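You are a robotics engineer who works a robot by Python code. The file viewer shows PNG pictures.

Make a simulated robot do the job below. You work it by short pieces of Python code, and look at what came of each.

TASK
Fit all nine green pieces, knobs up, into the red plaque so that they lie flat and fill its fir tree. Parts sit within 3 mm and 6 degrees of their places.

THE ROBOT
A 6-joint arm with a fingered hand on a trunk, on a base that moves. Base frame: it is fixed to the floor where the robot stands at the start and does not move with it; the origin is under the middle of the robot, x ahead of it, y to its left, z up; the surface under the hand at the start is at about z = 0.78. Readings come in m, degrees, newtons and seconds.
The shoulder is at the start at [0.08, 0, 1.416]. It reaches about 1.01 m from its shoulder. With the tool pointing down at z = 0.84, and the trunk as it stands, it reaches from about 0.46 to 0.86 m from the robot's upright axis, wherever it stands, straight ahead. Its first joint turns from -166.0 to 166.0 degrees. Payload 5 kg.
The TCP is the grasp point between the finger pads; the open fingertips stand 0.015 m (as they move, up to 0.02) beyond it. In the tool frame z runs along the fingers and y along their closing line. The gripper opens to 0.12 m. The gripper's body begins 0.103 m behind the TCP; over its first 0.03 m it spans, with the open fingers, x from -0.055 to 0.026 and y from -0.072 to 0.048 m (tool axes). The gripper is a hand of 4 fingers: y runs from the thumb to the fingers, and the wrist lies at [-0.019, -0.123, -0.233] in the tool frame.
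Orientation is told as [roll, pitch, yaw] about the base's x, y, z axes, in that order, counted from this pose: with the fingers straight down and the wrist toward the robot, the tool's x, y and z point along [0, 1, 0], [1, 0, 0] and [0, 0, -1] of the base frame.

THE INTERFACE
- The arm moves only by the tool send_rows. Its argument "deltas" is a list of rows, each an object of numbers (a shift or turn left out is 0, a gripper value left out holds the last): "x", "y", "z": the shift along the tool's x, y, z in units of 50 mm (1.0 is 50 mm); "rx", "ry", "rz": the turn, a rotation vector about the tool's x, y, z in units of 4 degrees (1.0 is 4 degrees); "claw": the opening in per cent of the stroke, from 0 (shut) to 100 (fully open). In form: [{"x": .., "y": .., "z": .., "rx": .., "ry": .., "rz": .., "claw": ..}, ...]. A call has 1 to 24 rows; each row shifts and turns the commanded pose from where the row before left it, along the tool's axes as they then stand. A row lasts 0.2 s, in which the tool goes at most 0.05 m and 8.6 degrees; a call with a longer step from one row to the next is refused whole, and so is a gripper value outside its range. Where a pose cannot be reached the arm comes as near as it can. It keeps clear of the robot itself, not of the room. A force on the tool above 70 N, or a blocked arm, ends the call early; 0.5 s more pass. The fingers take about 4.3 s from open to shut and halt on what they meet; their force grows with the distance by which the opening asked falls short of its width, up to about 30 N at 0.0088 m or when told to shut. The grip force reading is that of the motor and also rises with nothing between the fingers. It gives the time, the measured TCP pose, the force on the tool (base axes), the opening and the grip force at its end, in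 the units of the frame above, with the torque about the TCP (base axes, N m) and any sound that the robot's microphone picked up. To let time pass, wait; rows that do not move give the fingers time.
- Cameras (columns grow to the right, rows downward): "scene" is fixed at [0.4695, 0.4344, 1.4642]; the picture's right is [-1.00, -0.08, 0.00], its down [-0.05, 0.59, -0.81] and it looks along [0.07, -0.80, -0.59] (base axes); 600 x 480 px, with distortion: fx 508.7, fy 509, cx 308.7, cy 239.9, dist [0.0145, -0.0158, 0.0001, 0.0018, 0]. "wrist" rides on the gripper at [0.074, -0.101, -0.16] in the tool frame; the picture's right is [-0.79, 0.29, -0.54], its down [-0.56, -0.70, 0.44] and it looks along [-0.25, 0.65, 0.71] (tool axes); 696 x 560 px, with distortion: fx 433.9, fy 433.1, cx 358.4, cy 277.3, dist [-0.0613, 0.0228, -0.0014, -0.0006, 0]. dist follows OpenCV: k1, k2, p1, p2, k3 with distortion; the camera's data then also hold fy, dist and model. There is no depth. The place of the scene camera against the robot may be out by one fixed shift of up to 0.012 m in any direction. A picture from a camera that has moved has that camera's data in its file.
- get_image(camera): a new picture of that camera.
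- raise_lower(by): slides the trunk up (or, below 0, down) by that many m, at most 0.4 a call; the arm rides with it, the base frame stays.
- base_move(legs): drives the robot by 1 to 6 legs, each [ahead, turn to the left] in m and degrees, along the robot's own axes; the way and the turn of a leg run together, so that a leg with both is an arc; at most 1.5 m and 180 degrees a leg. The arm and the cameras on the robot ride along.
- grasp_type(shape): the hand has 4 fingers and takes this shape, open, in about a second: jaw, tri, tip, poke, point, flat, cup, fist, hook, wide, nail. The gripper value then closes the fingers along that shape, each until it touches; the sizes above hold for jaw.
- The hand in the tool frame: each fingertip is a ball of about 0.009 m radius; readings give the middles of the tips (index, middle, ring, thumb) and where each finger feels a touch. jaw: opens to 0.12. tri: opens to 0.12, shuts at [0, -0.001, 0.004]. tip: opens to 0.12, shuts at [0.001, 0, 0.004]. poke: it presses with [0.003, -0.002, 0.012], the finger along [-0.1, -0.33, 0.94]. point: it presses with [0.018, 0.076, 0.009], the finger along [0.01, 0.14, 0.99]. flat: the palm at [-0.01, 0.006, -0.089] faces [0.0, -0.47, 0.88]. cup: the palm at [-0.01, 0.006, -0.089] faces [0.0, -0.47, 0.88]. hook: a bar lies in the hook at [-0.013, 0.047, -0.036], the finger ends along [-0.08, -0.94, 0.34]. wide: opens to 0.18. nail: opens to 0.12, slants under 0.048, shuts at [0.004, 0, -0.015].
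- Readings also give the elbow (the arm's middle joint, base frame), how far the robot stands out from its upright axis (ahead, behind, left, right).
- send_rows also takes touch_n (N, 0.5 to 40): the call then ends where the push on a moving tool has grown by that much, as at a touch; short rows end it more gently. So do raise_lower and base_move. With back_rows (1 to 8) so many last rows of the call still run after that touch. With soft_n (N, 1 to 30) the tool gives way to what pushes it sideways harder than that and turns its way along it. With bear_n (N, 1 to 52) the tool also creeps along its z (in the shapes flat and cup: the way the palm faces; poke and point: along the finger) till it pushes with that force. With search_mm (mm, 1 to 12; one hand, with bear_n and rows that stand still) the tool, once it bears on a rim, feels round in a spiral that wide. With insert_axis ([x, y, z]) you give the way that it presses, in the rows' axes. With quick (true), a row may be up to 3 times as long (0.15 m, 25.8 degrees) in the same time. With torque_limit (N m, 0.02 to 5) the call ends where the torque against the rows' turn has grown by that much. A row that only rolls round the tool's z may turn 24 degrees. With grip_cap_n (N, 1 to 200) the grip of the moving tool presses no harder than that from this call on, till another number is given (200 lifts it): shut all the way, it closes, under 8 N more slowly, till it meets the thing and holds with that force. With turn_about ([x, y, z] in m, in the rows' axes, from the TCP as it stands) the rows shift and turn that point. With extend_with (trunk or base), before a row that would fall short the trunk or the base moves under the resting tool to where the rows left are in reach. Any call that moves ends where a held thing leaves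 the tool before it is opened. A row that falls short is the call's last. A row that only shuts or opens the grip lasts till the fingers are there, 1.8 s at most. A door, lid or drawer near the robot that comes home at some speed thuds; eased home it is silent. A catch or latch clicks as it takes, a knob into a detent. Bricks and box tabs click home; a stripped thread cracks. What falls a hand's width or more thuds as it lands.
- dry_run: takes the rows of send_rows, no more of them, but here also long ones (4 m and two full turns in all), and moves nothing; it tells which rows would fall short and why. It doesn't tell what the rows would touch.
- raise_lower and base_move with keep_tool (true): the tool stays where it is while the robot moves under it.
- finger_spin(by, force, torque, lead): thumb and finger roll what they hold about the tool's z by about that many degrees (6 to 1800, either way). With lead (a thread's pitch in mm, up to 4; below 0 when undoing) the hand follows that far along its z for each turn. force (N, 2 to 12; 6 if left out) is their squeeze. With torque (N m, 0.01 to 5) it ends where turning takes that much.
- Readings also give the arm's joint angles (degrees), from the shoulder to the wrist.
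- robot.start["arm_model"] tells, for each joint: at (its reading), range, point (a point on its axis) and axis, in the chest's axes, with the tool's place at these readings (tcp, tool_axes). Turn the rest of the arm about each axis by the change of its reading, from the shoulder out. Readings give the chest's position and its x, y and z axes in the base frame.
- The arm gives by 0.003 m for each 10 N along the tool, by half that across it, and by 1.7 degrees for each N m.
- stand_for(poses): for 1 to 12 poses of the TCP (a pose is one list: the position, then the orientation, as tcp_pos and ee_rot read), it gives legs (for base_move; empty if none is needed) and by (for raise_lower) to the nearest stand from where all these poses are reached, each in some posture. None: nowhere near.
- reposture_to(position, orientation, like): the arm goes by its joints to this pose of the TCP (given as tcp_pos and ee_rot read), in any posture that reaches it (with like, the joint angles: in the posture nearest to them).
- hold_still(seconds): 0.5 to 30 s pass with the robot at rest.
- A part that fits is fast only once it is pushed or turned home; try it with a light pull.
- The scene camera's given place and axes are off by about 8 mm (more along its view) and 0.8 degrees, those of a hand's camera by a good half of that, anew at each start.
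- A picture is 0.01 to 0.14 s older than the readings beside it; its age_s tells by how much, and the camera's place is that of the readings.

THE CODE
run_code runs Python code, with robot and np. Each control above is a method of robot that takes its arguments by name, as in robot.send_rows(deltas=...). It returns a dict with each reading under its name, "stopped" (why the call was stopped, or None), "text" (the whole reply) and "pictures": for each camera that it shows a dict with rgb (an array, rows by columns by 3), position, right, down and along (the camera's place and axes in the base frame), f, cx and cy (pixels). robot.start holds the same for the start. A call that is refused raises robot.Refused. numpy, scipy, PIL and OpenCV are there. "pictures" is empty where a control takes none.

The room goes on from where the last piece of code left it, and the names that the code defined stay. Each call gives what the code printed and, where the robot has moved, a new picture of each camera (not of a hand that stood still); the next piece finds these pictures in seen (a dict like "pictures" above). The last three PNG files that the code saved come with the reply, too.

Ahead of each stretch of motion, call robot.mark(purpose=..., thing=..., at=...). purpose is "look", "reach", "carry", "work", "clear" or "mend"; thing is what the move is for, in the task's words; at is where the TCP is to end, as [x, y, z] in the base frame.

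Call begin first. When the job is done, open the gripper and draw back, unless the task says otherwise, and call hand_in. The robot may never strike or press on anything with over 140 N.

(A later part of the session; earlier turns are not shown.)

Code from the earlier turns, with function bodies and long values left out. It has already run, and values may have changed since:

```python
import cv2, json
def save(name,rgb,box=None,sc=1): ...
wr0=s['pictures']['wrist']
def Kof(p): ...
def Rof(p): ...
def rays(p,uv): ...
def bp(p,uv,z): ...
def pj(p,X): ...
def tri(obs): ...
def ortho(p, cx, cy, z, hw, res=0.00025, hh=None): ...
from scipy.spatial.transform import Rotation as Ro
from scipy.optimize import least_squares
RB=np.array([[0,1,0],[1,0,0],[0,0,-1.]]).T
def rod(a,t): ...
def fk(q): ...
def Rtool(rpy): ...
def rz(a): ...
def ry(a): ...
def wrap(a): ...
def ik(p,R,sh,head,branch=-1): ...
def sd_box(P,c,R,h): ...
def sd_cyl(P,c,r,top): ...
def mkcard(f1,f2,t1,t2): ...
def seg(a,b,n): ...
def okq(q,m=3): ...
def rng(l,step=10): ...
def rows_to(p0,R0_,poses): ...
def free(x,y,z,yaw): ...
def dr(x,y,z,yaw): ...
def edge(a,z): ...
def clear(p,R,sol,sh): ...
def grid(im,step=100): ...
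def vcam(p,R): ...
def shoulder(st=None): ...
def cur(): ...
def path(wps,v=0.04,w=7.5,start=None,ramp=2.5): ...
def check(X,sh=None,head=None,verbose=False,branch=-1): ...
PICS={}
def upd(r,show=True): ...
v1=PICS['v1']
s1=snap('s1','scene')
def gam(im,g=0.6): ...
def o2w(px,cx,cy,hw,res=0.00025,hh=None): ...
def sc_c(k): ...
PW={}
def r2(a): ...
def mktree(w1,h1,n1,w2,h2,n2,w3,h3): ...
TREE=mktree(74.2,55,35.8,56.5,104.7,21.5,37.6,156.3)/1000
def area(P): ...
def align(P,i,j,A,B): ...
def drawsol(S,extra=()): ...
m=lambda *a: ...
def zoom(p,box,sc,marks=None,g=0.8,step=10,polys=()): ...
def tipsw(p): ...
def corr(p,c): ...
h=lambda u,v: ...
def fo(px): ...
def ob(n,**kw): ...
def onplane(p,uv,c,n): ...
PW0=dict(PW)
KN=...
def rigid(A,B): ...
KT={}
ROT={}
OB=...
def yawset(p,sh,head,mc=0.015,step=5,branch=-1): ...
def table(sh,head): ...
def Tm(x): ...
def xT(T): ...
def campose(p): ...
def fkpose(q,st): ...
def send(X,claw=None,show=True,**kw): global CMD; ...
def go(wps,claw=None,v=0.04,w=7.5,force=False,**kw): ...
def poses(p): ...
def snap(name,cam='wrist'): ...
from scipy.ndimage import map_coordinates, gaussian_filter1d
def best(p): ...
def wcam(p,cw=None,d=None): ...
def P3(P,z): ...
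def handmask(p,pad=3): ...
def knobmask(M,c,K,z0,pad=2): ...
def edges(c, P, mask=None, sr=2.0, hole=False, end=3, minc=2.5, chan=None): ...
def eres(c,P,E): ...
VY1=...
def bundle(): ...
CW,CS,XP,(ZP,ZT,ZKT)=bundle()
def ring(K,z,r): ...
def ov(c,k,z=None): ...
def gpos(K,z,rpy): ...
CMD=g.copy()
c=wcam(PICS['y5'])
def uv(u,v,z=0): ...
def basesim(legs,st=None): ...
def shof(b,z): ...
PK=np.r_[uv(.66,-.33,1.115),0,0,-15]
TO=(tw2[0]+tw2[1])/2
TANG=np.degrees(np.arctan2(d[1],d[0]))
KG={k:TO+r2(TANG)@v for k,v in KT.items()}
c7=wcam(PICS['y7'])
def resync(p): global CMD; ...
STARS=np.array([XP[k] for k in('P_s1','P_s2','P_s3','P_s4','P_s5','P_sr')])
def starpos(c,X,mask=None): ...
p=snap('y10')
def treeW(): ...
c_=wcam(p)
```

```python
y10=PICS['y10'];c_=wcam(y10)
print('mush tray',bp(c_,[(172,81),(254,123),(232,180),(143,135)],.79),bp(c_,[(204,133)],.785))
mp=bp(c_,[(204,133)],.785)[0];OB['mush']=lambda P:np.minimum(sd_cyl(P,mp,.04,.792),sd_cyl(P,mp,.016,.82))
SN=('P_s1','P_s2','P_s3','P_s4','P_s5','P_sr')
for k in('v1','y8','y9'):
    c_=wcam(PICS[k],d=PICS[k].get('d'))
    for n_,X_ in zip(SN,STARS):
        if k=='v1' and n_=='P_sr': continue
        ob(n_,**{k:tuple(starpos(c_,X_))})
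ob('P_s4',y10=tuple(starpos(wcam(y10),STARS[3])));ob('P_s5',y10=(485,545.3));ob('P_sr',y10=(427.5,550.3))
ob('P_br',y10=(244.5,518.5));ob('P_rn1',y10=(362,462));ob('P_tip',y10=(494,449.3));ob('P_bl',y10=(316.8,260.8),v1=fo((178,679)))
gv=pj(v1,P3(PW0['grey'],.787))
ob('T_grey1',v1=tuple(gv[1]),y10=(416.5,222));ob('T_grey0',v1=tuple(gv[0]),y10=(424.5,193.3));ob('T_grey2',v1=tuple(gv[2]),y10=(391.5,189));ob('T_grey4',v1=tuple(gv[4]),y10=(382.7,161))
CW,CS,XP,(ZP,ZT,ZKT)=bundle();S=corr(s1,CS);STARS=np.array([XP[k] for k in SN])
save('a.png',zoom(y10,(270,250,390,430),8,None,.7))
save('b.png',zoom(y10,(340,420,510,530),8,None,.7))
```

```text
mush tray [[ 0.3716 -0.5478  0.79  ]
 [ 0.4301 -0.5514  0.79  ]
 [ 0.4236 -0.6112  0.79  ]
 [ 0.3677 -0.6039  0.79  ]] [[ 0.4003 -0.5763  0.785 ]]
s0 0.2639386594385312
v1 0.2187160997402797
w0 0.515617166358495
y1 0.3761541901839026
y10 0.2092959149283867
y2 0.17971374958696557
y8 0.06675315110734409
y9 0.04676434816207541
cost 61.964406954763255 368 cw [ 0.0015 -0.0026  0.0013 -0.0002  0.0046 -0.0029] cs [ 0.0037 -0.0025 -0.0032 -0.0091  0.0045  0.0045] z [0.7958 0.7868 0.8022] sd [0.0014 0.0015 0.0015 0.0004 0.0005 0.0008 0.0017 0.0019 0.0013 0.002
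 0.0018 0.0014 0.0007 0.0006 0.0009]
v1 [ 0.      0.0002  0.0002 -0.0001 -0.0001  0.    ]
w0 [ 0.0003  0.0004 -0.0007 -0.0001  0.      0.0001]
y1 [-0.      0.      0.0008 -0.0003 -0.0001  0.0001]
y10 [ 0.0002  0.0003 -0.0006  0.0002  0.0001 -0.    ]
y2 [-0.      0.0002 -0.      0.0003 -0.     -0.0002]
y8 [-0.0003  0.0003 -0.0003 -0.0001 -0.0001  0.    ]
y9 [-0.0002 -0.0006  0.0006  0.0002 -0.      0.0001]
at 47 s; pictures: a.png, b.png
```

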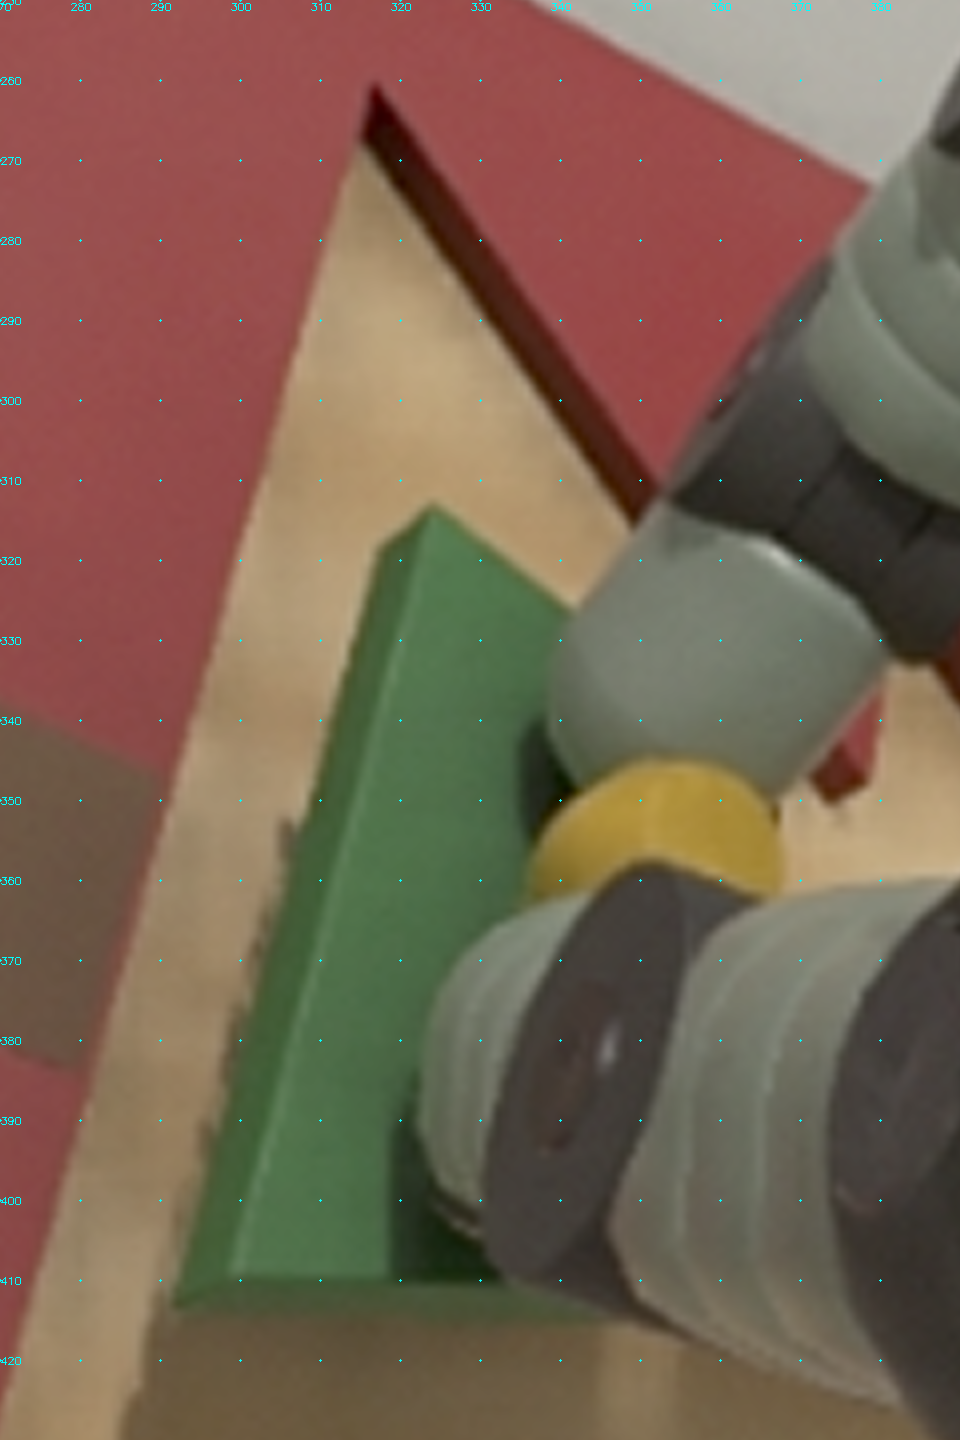

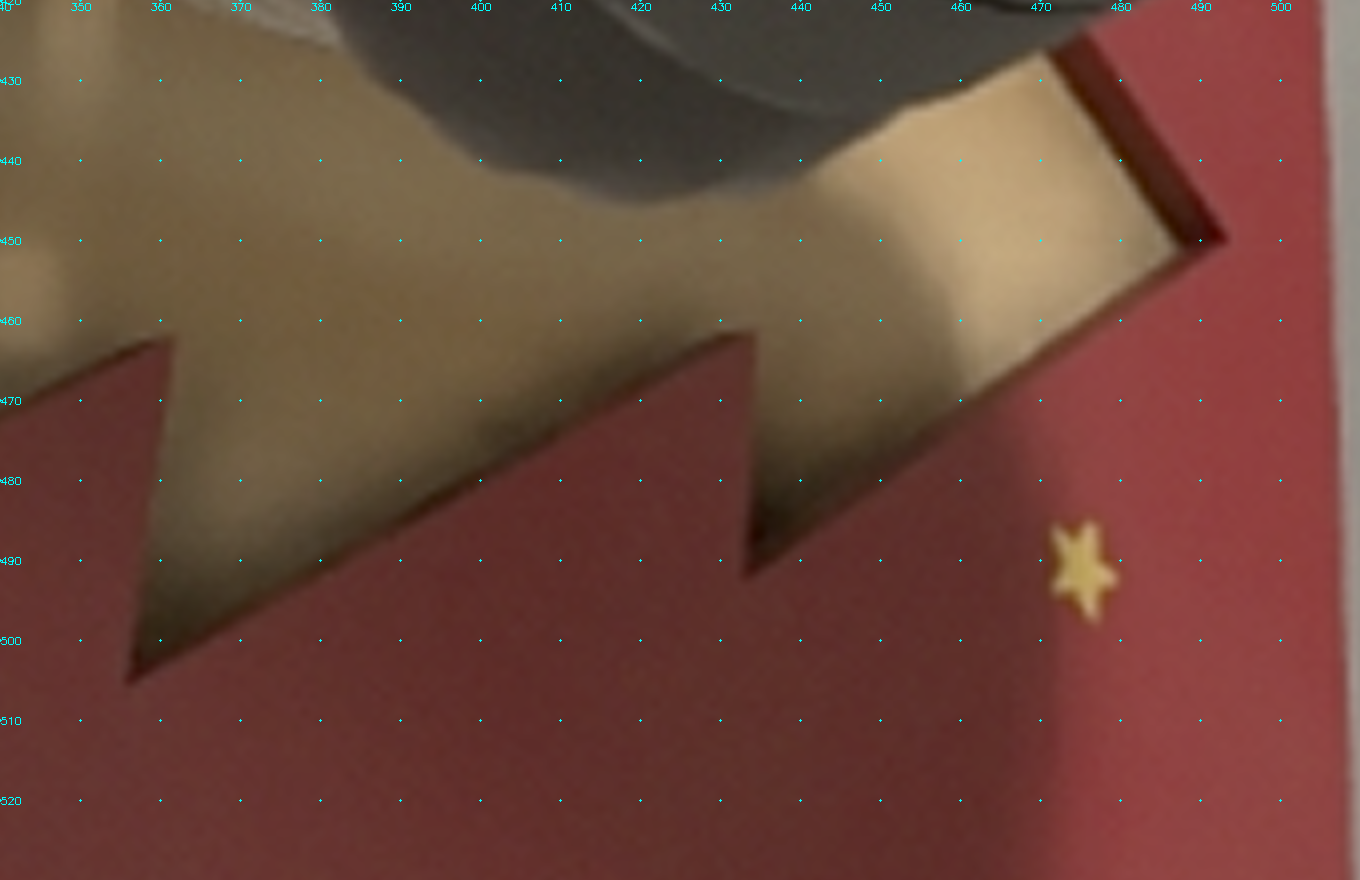

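```python
TH=.0065
def handmask(p,pad=3):
    c=corr(vcam(np.zeros(3),np.eye(3)),CW);M=np.zeros((560,696),np.uint8);t=p['tips']
    ui,ut=pj(c,t[[0,3]])
    def cap(a,b,ra,rb):
        for u,r_ in zip(seg(a,b,12),np.linspace(ra,rb,12)): cv2.circle(M,(int(round(u[0])),int(round(u[1]))),int(r_)+pad,1,-1)
    cap(ui+[.5,0],ui+[22,-27],19,23);cap(ui+[22,-27],(480,200),23,30)
    cap(ut,ut+[8,0],23,32);cap(ut+[8,0],ut*.6+[215,165],32,50)
    cv2.fillPoly(M,[np.array([(385,380),(405,300),(470,137),(696,165),(696,530),(576,372),(490,438),(430,450),(385,420)])],1)
    return M
def profile(im,u,nn,tg,ss):
    return np.mean([[map_coordinates(im[...,k],((u+ss[:,None]*nn+o*tg).T)[::-1],order=1) for k in range(3)] for o in(-1,0,1)],0).T
def peak(g,ss,sr,minc):
    w=np.where(np.abs(ss)<=sr,g,0);j=int(w.argmax())
    if w[j]<minc or g[j]<g[j-1] or g[j]<g[j+1]: return None
    return ss[j]+.25*.5*(g[j-1]-g[j+1])/(g[j-1]-2*g[j]+g[j+1]-1e-9)
def pedges(c,Pt,Pb,mask=None,sr=2.0,end=3,bottom=True,lum=False):
    # rows: edge index, u, v, level (0 top .. 1 bottom), weight
    im=c['rgb'].astype(float);out=[];n=len(Pt);ss=np.arange(-sr-2.5,sr+2.51,.25);top=pj(c,Pt).astype(np.float32);Hh,Ww=im.shape[:2]
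    for i in range(n):
        j=(i+1)%n;a,b=top[i],top[j];L=np.linalg.norm(b-a)
        if L<2*end+2 or L>600: continue
        e=Pt[j]-Pt[i];no=np.cross(Pt[i]-Pb[i],e);no/=np.linalg.norm(no);mid=(Pt[i]+Pt[j])/2
        um=pj(c,[mid,mid+no*.001,(Pb[i]+Pb[j])/2]);tg=(b-a)/L;nn=np.array([-tg[1],tg[0]]);nn*=np.sign(nn@(um[1]-um[0]));side=nn@(um[2]-um[0])
        jobs=[(0,'lum' if lum else 'sil',1)] if side<.3 else ([(0,'lum',1)] if lum else [(.6,'sil',.4)]) if side<2.2 else [(0,'abs',1)]+([(1,'sil',.7)] if bottom else [])
        for lv,mode,wt in jobs:
            A_=Pt[i]*(1-lv)+Pb[i]*lv;B_=Pt[j]*(1-lv)+Pb[j]*lv
            for u in pj(c,A_+(np.arange(end,L-end,2)/L)[:,None]*(B_-A_)):
                if not(4<u[0]<Ww-5 and 4<u[1]<Hh-5): continue
                if mask is not None and mask[int(round(u[1])),int(round(u[0]))]: continue
                if lv==1 and cv2.pointPolygonTest(top,(float(u[0]+nn[0]*2),float(u[1]+nn[1]*2)),True)>-2: continue
                pr=profile(im,u,nn,tg,ss)
                if mode=='sil':
                    bg=pr[-6:].mean(0);k_=np.clip(bg[1]/max(bg[0],1),.3,1.05);v=pr[:,1]-k_*pr[:,0];o=peak(-gaussian_filter1d(v,2.2,order=1)*4,ss,sr,1.5)
                else:
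                    g=-gaussian_filter1d(pr@[.2,.7,.1],2.2,order=1)*4
                    o=peak(np.abs(g) if mode=='abs' and not lum else g,ss,min(sr,max(side*.45,1)) if mode=='abs' else sr,1.2)
                if o is not None: out.append((i,*(u+o*nn),lv,wt))
    return np.array(out).reshape(-1,5)
def peres(c,Pt,Pb,E):
    if not len(E): return np.zeros(0)
    i=E[:,0].astype(int);j=(i+1)%len(Pt);lv=E[:,3:4];N=np.cross(Pt[i]*(1-lv)+Pb[i]*lv-c['position'],Pt[j]*(1-lv)+Pb[j]*lv-c['position']);Nc=N@Rof(c).T
    return (rays(c,E[:,1:3])*N).sum(1)/np.hypot(Nc[:,0],Nc[:,1])*c['f']*E[:,4]
def camof(n):
    p=PICS[n]
    if p['rgb'].shape[0]==480: return corr(p,CS)
    return wcam(p,d=p.get('d'))
def fitshape(k,views,srs=(3,2,1.3),z=None,extra=None):
    z=ZT if z is None else z;P=PW[k].copy();C=[camof(n) for n in views];Ms=[]
    for n,c in zip(views,C):
        M=handmask(PICS[n]) if c['rgb'].shape[0]==560 else np.zeros((480,600),np.uint8)
        if extra and n in extra: cv2.fillPoly(M,[np.array(extra[n],np.int32)],1)
        Ms.append(knobmask(M,c,KN[k],z))
    off=np.zeros((len(C),2))
    for sr in srs:
        Es=[pedges(c,P3(P+o,z),P3(P+o,z-TH),M,sr if M.shape[0]==560 else min(sr,1.5),end=3 if M.shape[0]==560 else 1.5) for c,M,o in zip(C,Ms,off)];P0=P.copy()
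        def res(x):
            Q=x[:P.size].reshape(-1,2);O=x[P.size:].reshape(-1,2)
            return np.concatenate([peres(c,P3(Q+o,z),P3(Q+o,z-TH),E)/.3 for c,E,o in zip(C,Es,O)]+[(Q-P0).ravel()/.004,O.ravel()/.001])
        o=least_squares(res,np.r_[P.ravel(),off.ravel()],x_scale=.001,loss='cauchy');P=o.x[:P.size].reshape(-1,2);off=o.x[P.size:].reshape(-1,2)
    e=np.roll(P,-1,0)-P;an=np.degrees(np.arctan2(e[:,1],e[:,0]))
    print(k,'n',[len(E) for E in Es],'rms',[round(float(np.sqrt(np.median(peres(c,P3(P+o_,z),P3(P+o_,z-TH),E)**2))),2) if len(E) else None for c,E,o_ in zip(C,Es,off)],'off',(off*1000).round(1).tolist(),'\n   len',(np.linalg.norm(e,axis=1)*1000).round(1),'ang',(180+wrap(an-np.roll(an,1))).round(1))
    PW[k]=P;tiles=[]
    for c,E,o_ in zip(C,Es,off):
        u=pj(c,P3(P+o_,z));m_=((u.max(0)+u.min(0))/2).astype(int);sc=int(np.clip(360//(np.ptp(u,axis=0).max()+10),2,10));hw=200//sc
        tiles.append(cv2.resize(zoom(c,(m_[0]-hw,m_[1]-hw,m_[0]+hw,m_[1]+hw),sc,None,.6,0,polys=[u]),(400,400)))
    return np.hstack(tiles),off
for k,(a_,n_) in dict(purple=(s1,'s1'),red=(s1,'s1'),orange=(wr0,'w0'),teal=(wr0,'w0'),white=(v1,'v1'),grey=(v1,'v1')).items(): PW[k]=bp(camof(n_),pj(a_,P3(PW0[k],.787)),ZT)[:,:2]
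for k in VY1: PW[k]=np.array([XP['T_%s%d'%(k,i)][:2] for i in range(len(VY1[k]))]);KN[k]=XP['K_'+k][:2]
ZK=ZT+.0095
for k,(n_,u) in dict(purple=('s1',(424.3,359.6)),red=('s1',(440.3,177.6)),orange=('w0',h(228,882)),teal=('w0',h(467,1099)),white=('v1',h(218.5,712.5)),grey=('v1',h(162,916))).items(): KN[k]=bp(camof(n_),u,ZK)[0,:2]
held=[(318,308),(360,330),(360,418),(286,418)]
T=[fitshape('pink',['y1','y2'])[0],fitshape('blue',['y1','y2'])[0],fitshape('yellow',['y1','y2'])[0],fitshape('white',['v1','y9'],extra={'y9':held})[0],fitshape('grey',['v1','y8','y9','y10'])[0],fitshape('orange',['w0'])[0],fitshape('teal',['w0','s1'])[0],fitshape('purple',['s0'])[0]]
A_=np.hstack(T);save('a.png',np.vstack([A_[:,i*1600:(i+1)*1600] for i in range(4)]))
```

```text
pink n [47, 195] rms [0.05, 0.1] off [[-0.1, 0.0], [0.1, -0.0]] 
   len [35.8 17.8 29.1 25.4 29.7] ang [ 75.5 103.5 142.1  78.1 140.8]
blue n [79, 183] rms [0.11, 0.14] off [[-0.2, -0.1], [0.2, 0.1]] 
   len [35.  33.1 36.5 42.8] ang [109.4  64.5 132.1  54. ]
yellow n [75, 134] rms [0.08, 0.16] off [[-0.1, 0.0], [0.1, -0.0]] 
   len [53.5 29.9 35.2 35. ] ang [ 70.4  77.  109.3 103.3]
white n [69, 51] rms [0.06, 0.15] off [[0.0, -0.2], [-0.0, 0.2]] 
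   len [33.1 30.4 27.7 22.4 23.1 29.6] ang [102.5  93.6  58.7 307.3  53.1 104.8]
grey n [109, 68, 70, 96] rms [0.08, 0.11, 0.11, 0.11] off [[-0.2, -0.2], [-0.1, -0.3], [-0.1, -0.0], [0.4, 0.7]] 
   len [40.4 35.5 17.7 36.6 28.6 28.8] ang [123.9  63.3  54.1 304.4  59.9 114.4]
orange n [102] rms [0.04] off [[-0.0, 0.0]] 
   len [23.2 22.  30.4 32.3 37.7 28.8] ang [119.6  54.4 306.3  47.9 105.1  86.6]
teal n [63, 16] rms [0.07, 0.04] off [[0.0, 0.2], [-0.0, -0.3]] 
   len [60.8 23.7 37.5 19.2 16. ] ang [ 50.9  74.5 116.6 102.1 195.9]
purple n [24] rms [0.04] off [[-0.0, -0.0]] 
   len [26.1 36.6 35.3 31.3] ang [118.   79.9  86.4  75.8]
at 47 s; pictures: a.png
```

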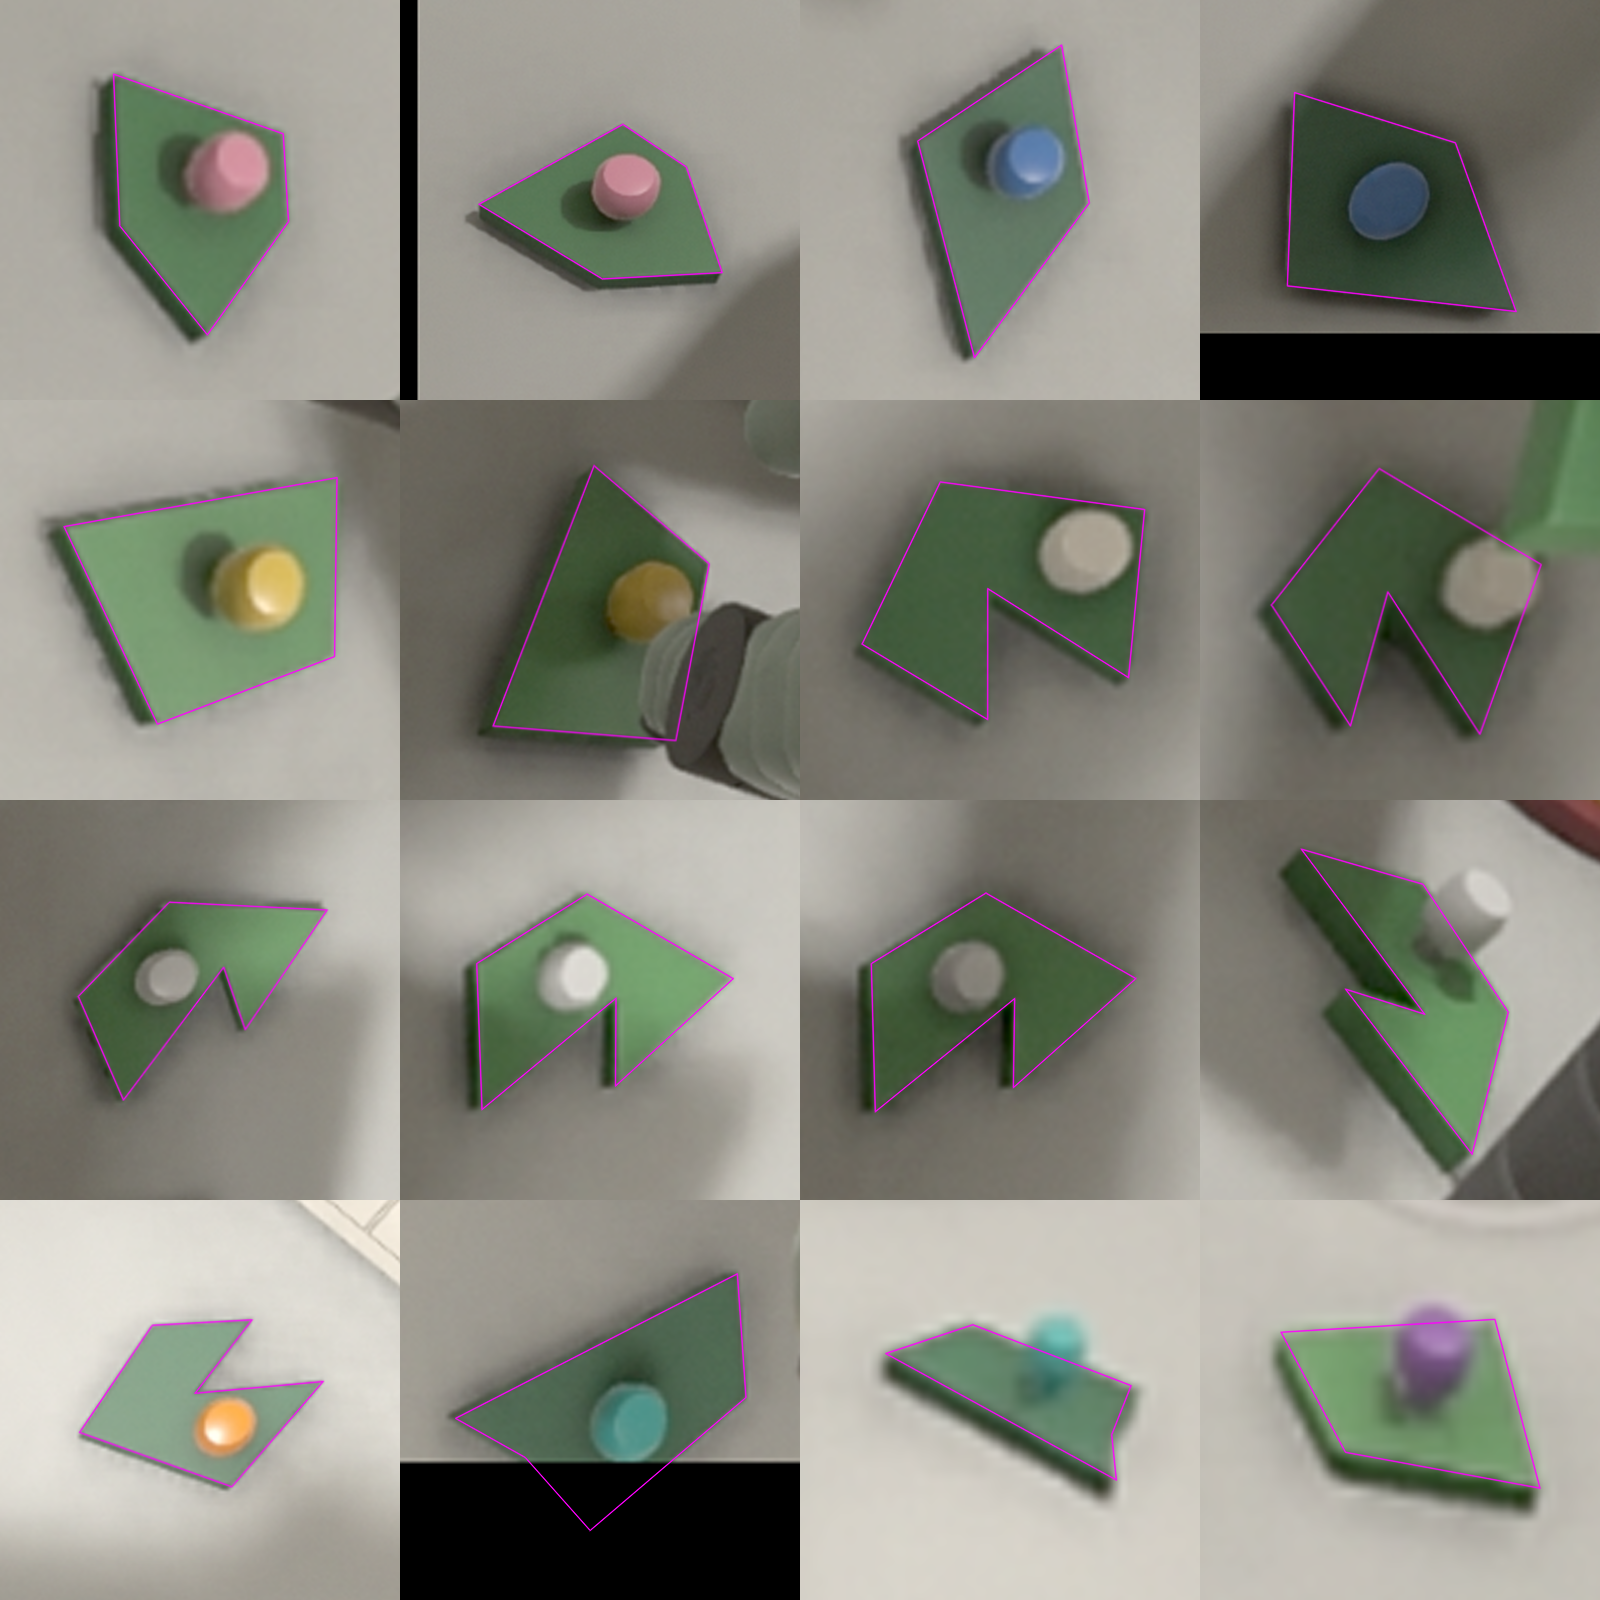

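```python
def tedges(c,P,mask,sr=2.0,end=4):
    im=c['rgb'].astype(float);out=[];n=len(P);ss=np.arange(-sr-2.5,sr+2.51,.25)
    for i in range(n):
        A_,B_=P[i],P[(i+1)%n];a_,b_=pj(c,[A_,B_]);L=np.linalg.norm(b_-a_)
        if L<2*end+2 or L>1500: continue
        e=(B_-A_)/np.linalg.norm(B_-A_);no=np.array([e[1],-e[0],0]);mid=(A_+B_)/2;um=pj(c,[mid,mid+no*.001,mid-[0,0,.005]])
        tg=(b_-a_)/L;nn=np.array([-tg[1],tg[0]]);nn*=np.sign(nn@(um[1]-um[0]));side=nn@(um[2]-um[0])
        for u in pj(c,A_+(np.arange(end,L-end,2.5)/L)[:,None]*(B_-A_)):
            if not(5<u[0]<690 and 5<u[1]<554) or mask[int(round(u[1])),int(round(u[0]))]: continue
            pr=profile(im,u,nn,tg,ss);fg=pr[:5].mean(0)
            if fg[0]<1.5*fg[1]: continue
            v=pr[:,0]-np.minimum(1.25*pr[:,1],pr[:,0]) if side<2 else pr[:,0]
            o=peak(-gaussian_filter1d(v,2.2,order=1)*4,ss,sr,2.5)
            if o is not None: out.append((i,*(u+o*nn),0,.4 if .3<side<2.5 else 1))
    return np.array(out).reshape(-1,5)
def tmask(n,polys=()):
    M=handmask(PICS[n])
    for q in polys: cv2.fillPoly(M,[np.array(q).round().astype(np.int32)],1);cv2.polylines(M,[np.array(q).round().astype(np.int32)],True,1,7)
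    return M
def fittree(views,masks):
    global TREE,TO,TANG,ZP,STARS,TP
    x=np.r_[TP,TO,np.radians(TANG),ZP,STARS[:,:2].ravel(),np.concatenate([PICS[n].get('d',np.zeros(6)) for n in views])]
    def un(x): return P3(x[8:10]+mktree(*x[:8])@r2(np.degrees(x[10])).T,x[11]),P3(x[12:24].reshape(-1,2),x[11]+.0002),[wcam(PICS[n],d=d) for n,d in zip(views,x[24:].reshape(-1,6))]
    for sr in (2.5,1.5):
        P,St,C=un(x);Es=[tedges(c,P,M,sr) for c,M in zip(C,masks)]
        So=[[(i,u) for i in range(6) for u in [starpos(c,St[i],M)] if u is not None and np.linalg.norm(u-pj(c,St[i])[0])<3] for c,M in zip(C,masks)]
        def res(x):
            P,St,C=un(x)
            return np.concatenate([peres(c,P,P,E)/.4 for c,E in zip(C,Es)]+[(pj(c,St[i])[0]-u)/.2 for c,so in zip(C,So) for i,u in so]+[(x[24:].reshape(-1,6)/np.r_[[.0012]*3,[.0005]*3]).ravel()])
        x=least_squares(res,x,x_scale=.001,loss='soft_l1').x
    P,St,C=un(x);TP=x[:8];TREE=mktree(*TP);TO=x[8:10];TANG=np.degrees(x[10]);ZP=x[11];STARS=St
    print(TP*1000,TO,TANG,ZP)
    for n,c,E,d in zip(views,C,Es,x[24:].reshape(-1,6)):
        r_=peres(c,P,P,E)/E[:,4];print(n,(d*1000).round(1),{int(i):round(float(np.median(r_[E[:,0]==i])),2) for i in set(E[:,0])})
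TP=np.array([74.2,55,35.8,56.5,104.7,21.5,37.6,156.3])/1000
fittree(['v1','y8','y9','y10'],[tmask('v1'),tmask('y8',[held]),tmask('y9',[held]),tmask('y10',[held])])
WALL=[('white',2,0),('white',3,1),('white',4,2),('pink',0,2),('teal',4,3),('teal',0,4),('teal',1,5),('grey',1,5),('grey',2,6),('grey',3,7),('orange',0,7),('orange',1,8),('orange',2,9),('blue',2,9),('blue',3,10),('yellow',0,10),('red',1,10),('red',2,0)]
ADJ=[('white',5,'pink',4),('white',0,'purple',3),('white',1,'red',3),('pink',1,'teal',3),('pink',2,'grey',5),('pink',3,'purple',0),('teal',2,'grey',0),('grey',4,'orange',5),('orange',3,'blue',1),('orange',4,'purple',1),('blue',0,'yellow',3),('yellow',1,'red',0),('yellow',2,'purple',2)]
SH={k:PW[k]-KN[k] for k in PW}   # shape about its knob
WT=dict(pink=1,blue=1,yellow=1,white=.7,grey=.8,orange=.7,teal=.3,purple=.25,red=.05)
LAY={k:np.r_[KT[k],wrap(ROT[k]-TANG)] for k in PW}
def posed(k,q): return SH[k]@r2(q[2]).T+q[:2]
def gap(P,i,Q,j):
    a_,b_=Q[j],Q[(j+1)%len(Q)];e=(b_-a_)/np.linalg.norm(b_-a_);return (P[[i,(i+1)%len(P)]]-a_)@[-e[1],e[0]]
def layout(pr=True):
    ks=list(SH)
    def res(x):
        Ps={k:posed(k,q) for k,q in zip(ks,x[2:].reshape(-1,3))}
        return np.concatenate([(-gap(Ps[k],i,TREE,j)-x[0])*WT[k] for k,i,j in WALL]+[(gap(Ps[k],i,Ps[l],j)-x[1])*min(WT[k],WT[l]) for k,i,l,j in ADJ])/.0002
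    o=least_squares(res,np.r_[.0005,.001,np.concatenate([LAY[k] for k in ks])],x_scale=np.r_[.001,.001,[.001,.001,1]*9],loss='soft_l1')
    for k,q in zip(ks,o.x[2:].reshape(-1,3)): LAY[k]=q
    print('wall gap, piece gap',o.x[:2]*1000)
    if pr:
        for k in ks: print(k,(LAY[k]*[1000,1000,1]).round(1),gaps(k,LAY[k],LAY))
def gaps(k,q,oth):
    P=posed(k,q);o={'w%d'%j:(-gap(P,i,TREE,j)*1000).round(1).tolist() for kk,i,j in WALL if kk==k}
    for a_,i,b_,j in ADJ:
        if b_==k: a_,i,b_,j=b_,j,a_,i
        if a_==k and b_ in oth: o[b_]=(gap(P,i,posed(b_,oth[b_]),j)*1000).round(1).tolist()
    return o
layout();save('a.png',drawsol({k:posed(k,LAY[k]) for k in LAY})[:,:850])
```

```text
[ 74.346   54.9772  34.4377  56.4254 104.9192  20.6384  38.7693 155.8018] [ 0.4707 -0.7264] -10.653775858169645 0.7953163018617009
v1 [ 0.4  0.6 -0.4 -0.2  0.2  0.5] {0: -0.05, 1: -0.13, 2: 0.05, 3: -0.13, 4: 0.05, 5: 0.08, 8: 0.22, 9: -0.11, 10: 0.08}
y8 [-0.   0.3 -0.4 -0.3 -0.1 -0. ] {0: -0.04, 1: -0.06, 2: -0.06, 3: 0.01, 4: 0.0, 5: 0.04, 6: -0.23, 7: -0.08}
y9 [ 0.  -0.3  0.6  0.3 -0.1 -0.1] {0: -0.05, 1: -0.14, 2: -0.0, 3: -0.01, 4: -0.03, 5: 0.01, 6: -0.13, 7: -0.08}
y10 [ 2.3  0.2  0.   0.2  0.  -0.4] {0: 0.01, 2: 0.12, 4: 0.24, 5: -0.21, 6: 0.1, 7: 0.08, 8: 0.02, 9: 0.1, 10: -0.0}
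wall gap, piece gap [0.886  1.0886]
pink [83.7 14.5 92. ] {'w2': [0.9, 0.9], 'white': [1.1, 1.1], 'teal': [1.2, 3.6], 'grey': [1.0, 1.0], 'purple': [1.3, 1.9]}
blue [ 17.1 -40.9  97.1] {'w9': [0.9, 0.9], 'w10': [0.9, 0.8], 'orange': [1.0, 1.0], 'yellow': [1.1, 1.1]}
yellow [  16.3   -0.5 -162. ] {'w10': [0.9, 0.9], 'blue': [1.1, 1.1], 'red': [1.5, 0.9], 'purple': [1.6, 1.3]}
purple [48.3 -0.3  0.5] {'white': [0.9, 0.8], 'pink': [1.9, 1.3], 'orange': [1.1, 0.9], 'yellow': [1.3, 1.6]}
red [  11.6   47.  -122.7] {'w10': [0.1, -1.6], 'w0': [0.1, 1.3], 'white': [-1.9, 0.9], 'yellow': [0.9, 1.5]}
orange [ 44.6 -27.9 -87.5] {'w7': [0.8, 1.0], 'w8': [0.9, 1.0], 'w9': [0.9, 0.9], 'grey': [1.2, 1.1], 'blue': [1.0, 1.0], 'purple': [0.9, 1.1]}
teal [118.9   9.    5.6] {'w3': [1.0, 0.6], 'w4': [1.0, 1.5], 'w5': [1.2, 1.4], 'pink': [3.6, 1.0], 'grey': [1.0, 1.3]}
white [ 42.6  28.2 -82.5] {'w0': [0.8, 0.9], 'w1': [1.0, 0.6], 'w2': [0.8, 0.9], 'pink': [1.1, 1.1], 'purple': [0.8, 0.9], 'red': [0.9, -2.0]}
grey [ 90.8 -16.1  81.3] {'w5': [0.8, 1.0], 'w6': [1.0, 0.7], 'w7': [0.8, 0.8], 'pink': [1.0, 1.0], 'teal': [1.3, 1.0], 'orange': [1.1, 1.2]}
at 47 s; pictures: a.png
```

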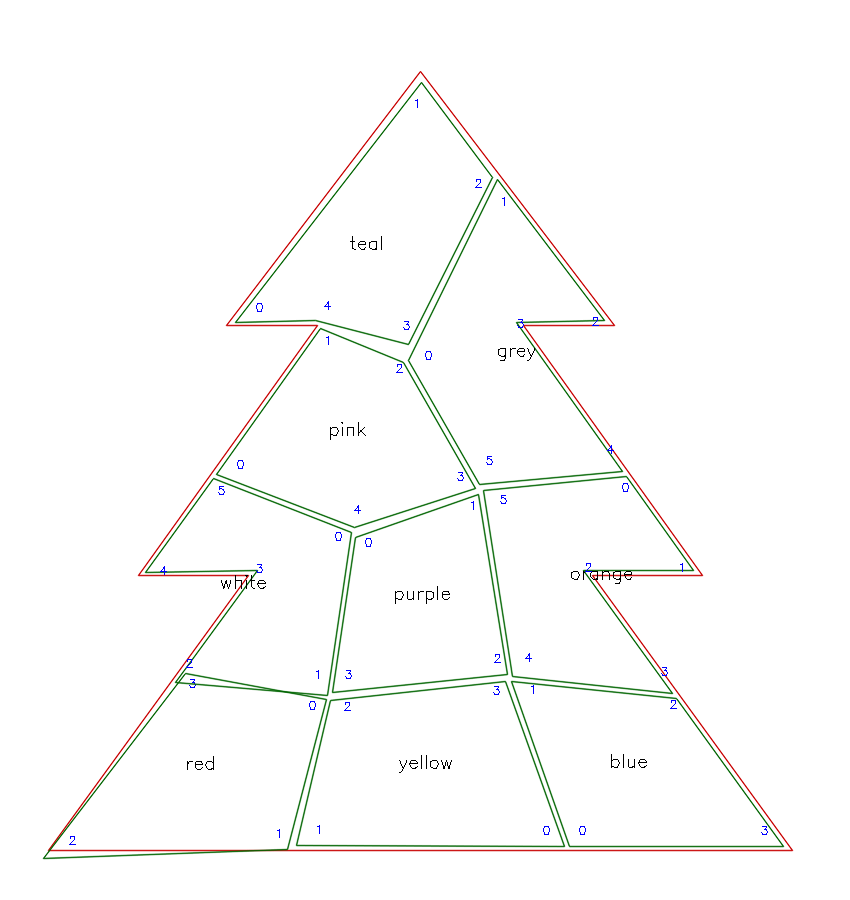

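```python
PLACED={}
def toolcam(p): c=corr(vcam(np.zeros(3),RB),CW);c['rgb']=p['rgb'];return c   # hand frame: upright, TCP at origin, yaw 0
def held3(k,q):
    R=Ro.from_euler('zxy',[q[3],q[4],q[5]],degrees=True).as_matrix()
    return P3(SH[k],0)@R.T+q[:3],P3(SH[k],-TH)@R.T+q[:3],R
def fitheld(k,n,q,zp,tilt0=(0,0),srs=(4,2.5,1.5),st=1.5):
    p=PICS[n];c=toolcam(p);q=np.array(q,float)
    for sr in srs:
        M=knobmask(handmask(p,2),c,q[:2],q[2],1);Pt,Pb,R=held3(k,q);E=pedges(c,Pt,Pb,M,sr)
        def res(x):
            Pt,Pb,R=held3(k,x);kc=x[:3]+R@[0,0,.0105]
            return np.r_[peres(c,Pt,Pb,E)/.5,(x[2]-zp)/.0003,(x[4:]-tilt0)/st,(kc[:2]-[-.0005,0])/.0015]
        q=least_squares(res,q,x_scale=[.001]*3+[1]*3,loss='cauchy',f_scale=1.5 if sr<3 else 4).x
    Pt,Pb,R=held3(k,q);r_=peres(c,Pt,Pb,E)/E[:,4]
    print('held',(q*([1000]*3+[1]*3)).round(2),{(int(i),l):(int(m_.sum()),round(float(np.median(r_[m_])),2)) for i,l in set(map(tuple,E[:,[0,3]].tolist())) for m_ in [(E[:,0]==i)&(E[:,3]==l)]})
    return q
def ZIN(): return ZP+.001
def placedW(k,q=None): return TO+posed(k,PLACED[k] if q is None else q)@r2(TANG).T
def knobW(q): return TO+r2(TANG)@q[:2]
def locate(n,polys=(),srs=(4,2,1.5)):
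    p=PICS[n];d=np.zeros(6);P=P3(treeW(),ZP)
    for sr in srs:
        c=wcam(p,d=d);M=tmask(n,polys)
        for k in PLACED: knobmask(M,c,knobW(PLACED[k]),ZIN())
        E=tedges(c,P,M,sr);so=[(i,u) for i in range(6) for u in [starpos(c,STARS[i],M)] if u is not None and np.linalg.norm(u-pj(c,STARS[i])[0])<sr+1]
        def res(d):
            c=wcam(p,d=d);return np.concatenate([peres(c,P,P,E)/.6]+[(pj(c,STARS[i])[0]-u)/.3 for i,u in so]+[d/np.r_[.0012,.0012,.004,.0015,.0015,.0006]])
        d=least_squares(res,d,x_scale=.001,loss='soft_l1').x
    p['d']=d;c=wcam(p,d=d);r_=peres(c,P,P,E)/E[:,4]
    print('loc',(d*1000).round(2),'stars',len(so),{int(i):round(float(np.median(r_[E[:,0]==i])),2) for i in set(E[:,0])});return c
def handT(p):
    x=p['best'];d=p.get('d',np.zeros(6));return Ro.from_rotvec(d[:3]).as_matrix()@Rtool(x[3:])@RB.T,x[:3]+d[3:]
def heldpose(k,n,q):
    Rh,t=handT(PICS[n]);R=Rh@held3(k,q)[2];X=t+Rh@q[:3];yaw=np.degrees(np.arctan2(R[1,0]-R[0,1],R[0,0]+R[1,1]))
    return np.r_[(X[:2]-TO)@r2(TANG),wrap(yaw-TANG)],X[2],np.degrees(np.arccos(R[2,2]))
def heldpolys(k,n,q):
    c=toolcam(PICS[n]);Pt,Pb,R=held3(k,q);return [pj(c,Pt),pj(c,Pb),pj(c,ring([0,0],.0155,.005)@R.T+q[:3])]
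def measure(k,n,name='a.png',tgt=None,**kw):
    global HQ
    HQ=fitheld(k,n,HQ,HZ,**kw);hp=heldpolys(k,n,HQ);c=locate(n,hp[:2]);q,z,tl=heldpose(k,n,HQ);tgt=LAY[k] if tgt is None else tgt
    print('piece-target (mm,mm,deg)',((q-tgt)*[1000,1000,1]).round(2),'underside over rim mm',round((z-TH-ZP)*1000,2),'tilt',round(tl,1),'\n gaps',gaps(k,q,PLACED))
    save(name,np.hstack([zoom(PICS[n],(270,280,400,460),6,None,.6,0,polys=pl) for pl in ([],hp+[pj(c,P3(treeW(),ZP))]+[pj(c,P3(placedW(l),ZIN())) for l in PLACED])]))
    return q,z
def aim(q,z,tgt,ztop):
    # commanded pose that brings the held piece from (q,z) to (tgt,ztop)
    dy=wrap(tgt[2]-q[2]);o=(Rtool(CMD[3:])@RB.T@HQ[:3])[:2];x=CMD.copy()
    x[:2]+=r2(TANG)@(tgt[:2]-q[:2])+o-r2(dy)@o;x[2]+=ztop-z;x[5]+=dy;return x
a=np.linspace(0,6.28,40)
HZ=ZT-best(PICS['y5'])[2];print(HZ)
HQ=np.array([-.0005,-.0005,HZ,112+6,0,0])
q,z=measure('yellow','y10');print(aim(q,z,LAY['yellow'],ZP+.001))
for n in ('y6','y7','y8','y9'): fitheld('yellow',n,HQ-[0,0,0,{'y7':6,'y8':3}.get(n,0),0,0],HZ)
c_=camof('y10');print('floor depth',[(z_,pj(c_,[*treeW()[5]*.8+treeW()[4]*.2,ZP-z_]).round(1)) for z_ in (0,.004,.005,.006)])
```

```text
-0.01751320261257905
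held [ -2.69   1.05 -14.21 114.38  -1.18   4.37] {(0, 1.0): (47, -0.05), (0, 0.0): (47, -0.04), (3, 1.0): (23, -0.18), (3, 0.0): (15, 0.12), (1, 0.0): (9, -0.06)}
loc [ 1.09  0.39 -0.44  0.22  0.08 -0.36] stars 1 {0: 0.04, 2: 0.16, 4: 0.26, 5: -0.25, 6: 0.15, 7: 0.07, 8: 0.04, 9: 0.18, 10: -0.01}
piece-target (mm,mm,deg) [-0.69 -4.47 -2.96] underside over rim mm 24.62 tilt 4.4 
 gaps {'w10': [-1.2, 1.6]}
[ 0.4893 -0.7269  0.8099  0.      0.     72.9637]
held [ -0.91   0.42 -17.24 117.69   1.25   0.45] {(0, 1.0): (49, 0.01), (0, 0.0): (36, 0.03), (3, 1.0): (13, -0.68), (3, 0.0): (10, -0.0), (1, 0.0): (9, -0.22)}
held [ -0.85   0.69 -17.57 111.05   1.97   1.64] {(0, 1.0): (47, -0.06), (0, 0.0): (47, 0.08), (3, 1.0): (23, 0.01), (3, 0.0): (16, 0.06), (1, 0.0): (9, 0.09)}
held [ -1.2    0.18 -17.37 111.7    0.9    3.87] {(0, 1.0): (46, -0.05), (0, 0.0): (42, 0.01), (3, 1.0): (23, -0.27), (3, 0.0): (16, 0.08), (1, 0.0): (9, -0.09)}
held [ -1.21   0.07 -17.46 115.53   1.14   2.69] {(0, 1.0): (48, -0.11), (0, 0.0): (47, 0.01), (3, 1.0): (23, -0.32), (3, 0.0): (15, 0.67), (1, 0.0): (8, 0.03)}
floor depth [(0, array([[482.9, 433.6]])), (0.004, array([[478.5, 434.7]])), (0.005, array([[477.4, 435. ]])), (0.006, array([[476.3, 435.2]]))]
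at 47 s; pictures: a.png
```

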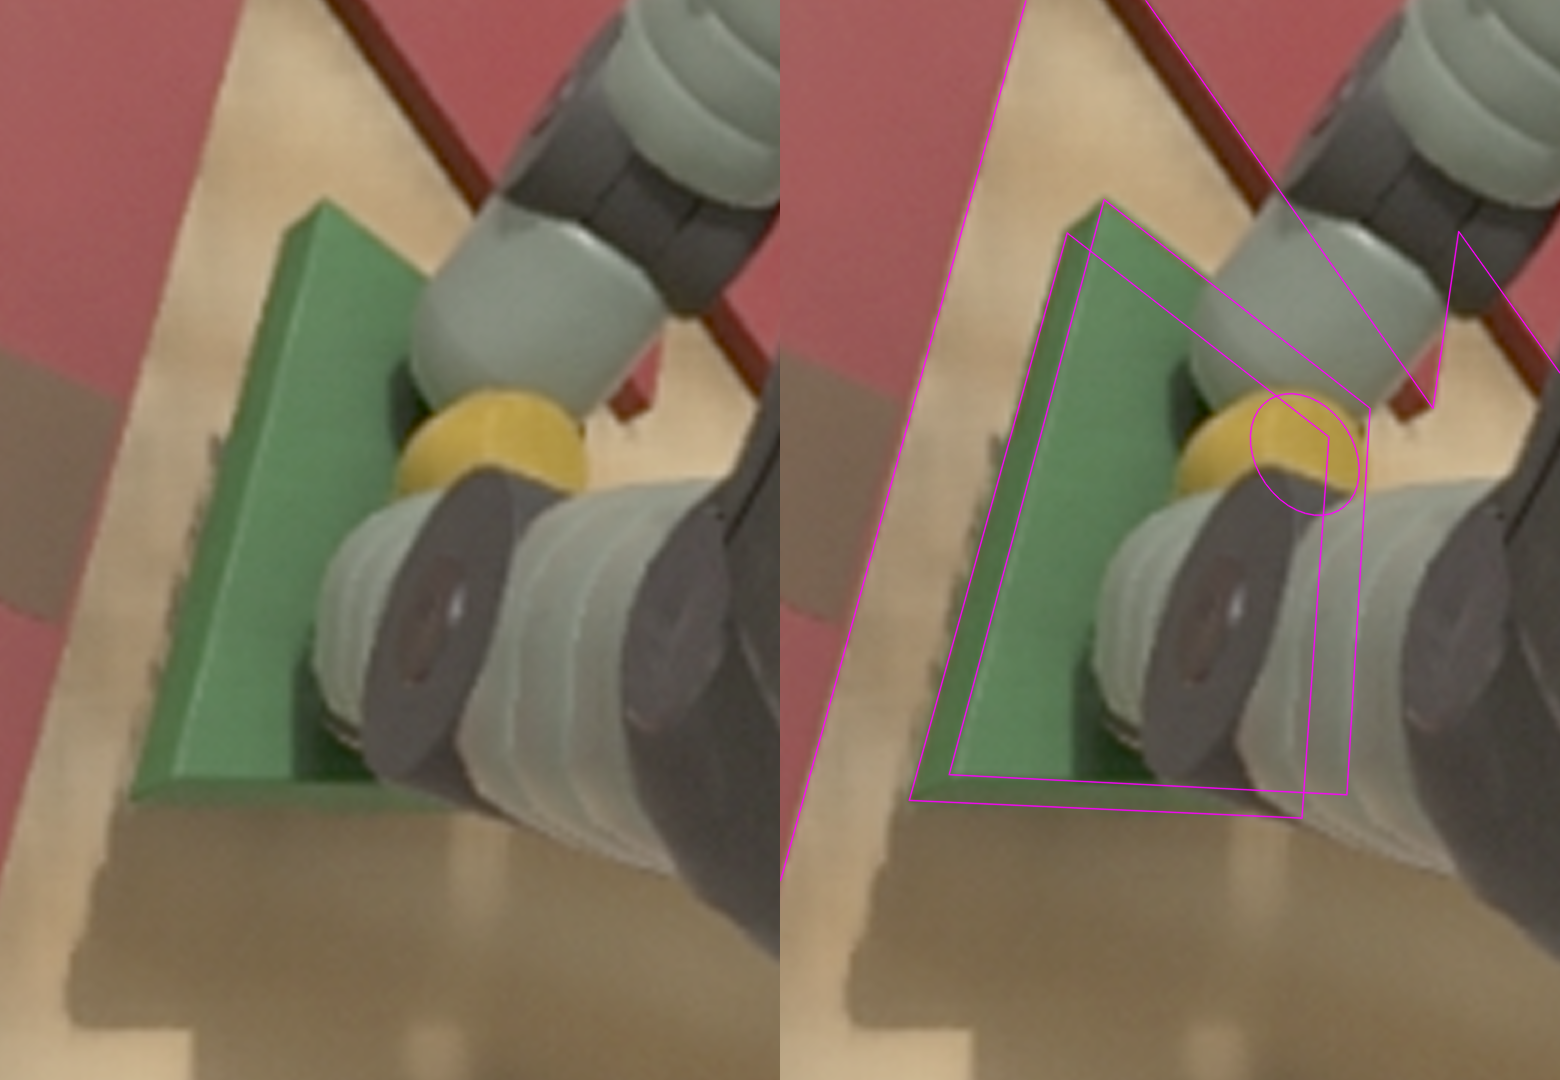

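```python
def ewt(E,s0=.2):
    w=np.ones(len(E))
    for i,l in set(map(tuple,E[:,[0,3]].tolist())):
        m_=(E[:,0]==i)&(E[:,3]==l);w[m_]=1/np.sqrt(.3**2+s0**2*m_.sum()/2)
    return w
def rob(r,f): return np.sign(r)*f*np.sqrt(np.log1p((r/f)**2))
def fitheld(k,n,q,zp,tilt0=(0,0),srs=(4,2.5,1.5),st=2.0):
    p=PICS[n];c=toolcam(p);q=np.array(q,float)
    for sr in srs:
        M=knobmask(handmask(p,2),c,q[:2],q[2],1);Pt,Pb,R=held3(k,q);E=pedges(c,Pt,Pb,M,sr);w=ewt(E)
        def res(x):
            Pt,Pb,R=held3(k,x);kc=x[:3]+R@[0,0,.0105]
            return np.r_[rob(peres(c,Pt,Pb,E),sr/3)*w,(x[2]-zp)/.0003,(x[4:]-tilt0)/st,(kc[:2]-[-.0007,.0003])/.001]
        q=least_squares(res,q,x_scale=[.001]*3+[1]*3).x
    Pt,Pb,R=held3(k,q);r_=peres(c,Pt,Pb,E)/E[:,4]
    print('held',(q*([1000]*3+[1]*3)).round(2),{(int(i),l):(int(m_.sum()),round(float(np.median(r_[m_])),2)) for i,l in set(map(tuple,E[:,[0,3]].tolist())) for m_ in [(E[:,0]==i)&(E[:,3]==l)]})
    return q
def ZIN(): return ZP+.0005
HQ=np.array([-.0009,.0003,HZ,116,0,0])
for n in ('y5','y6','y7','y8','y9'): fitheld('yellow',n,HQ-[0,0,0,{'y7':5,'y8':3}.get(n,0),0,0],HZ)
q,z=measure('yellow','y10');print(aim(q,z,LAY['yellow'],ZIN()))
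```

```text
held [ -0.81   0.22 -17.44 116.87   0.13   0.42] {(0, 1.0): (48, -0.08), (0, 0.0): (28, -0.01), (3, 1.0): (16, -0.73), (3, 0.0): (10, 0.06), (1, 0.0): (8, -0.04)}
held [ -0.85   0.35 -17.4  117.56   1.18   0.27] {(0, 1.0): (49, -0.01), (0, 0.0): (35, -0.06), (3, 1.0): (13, -0.68), (3, 0.0): (10, 0.0), (1, 0.0): (9, -0.18)}
held [ -0.84   0.66 -17.54 111.04   1.41   1.64] {(0, 1.0): (47, -0.14), (0, 0.0): (47, 0.11), (3, 1.0): (23, 0.03), (3, 0.0): (16, 0.04), (1, 0.0): (9, 0.08)}
held [ -1.11   0.13 -17.47 111.74   0.68   3.67] {(0, 1.0): (46, -0.08), (0, 0.0): (42, 0.04), (3, 1.0): (23, -0.38), (3, 0.0): (16, 0.08), (1, 0.0): (9, -0.0)}
held [ -1.11   0.02 -17.48 115.71   0.3    2.19] {(0, 1.0): (48, -0.23), (0, 0.0): (47, 0.13), (3, 1.0): (23, -0.24), (3, 0.0): (15, 0.65), (1, 0.0): (9, -0.0)}
held [ -1.     0.04 -17.39 115.    -0.38   2.54] {(0, 1.0): (47, 0.03), (0, 0.0): (47, -0.07), (3, 1.0): (23, -0.7), (3, 0.0): (16, 0.23), (1, 0.0): (10, -0.1)}
loc [ 1.09  0.39 -0.44  0.22  0.08 -0.36] stars 1 {0: 0.04, 2: 0.16, 4: 0.26, 5: -0.25, 6: 0.15, 7: 0.07, 8: 0.04, 9: 0.18, 10: -0.01}
piece-target (mm,mm,deg) [ 0.58 -2.97 -2.38] underside over rim mm 21.44 tilt 2.4 
 gaps {'w10': [0.3, 2.6]}
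[ 0.4878 -0.7282  0.8126  0.      0.     72.3812]
at 47 s; pictures: a.png
```

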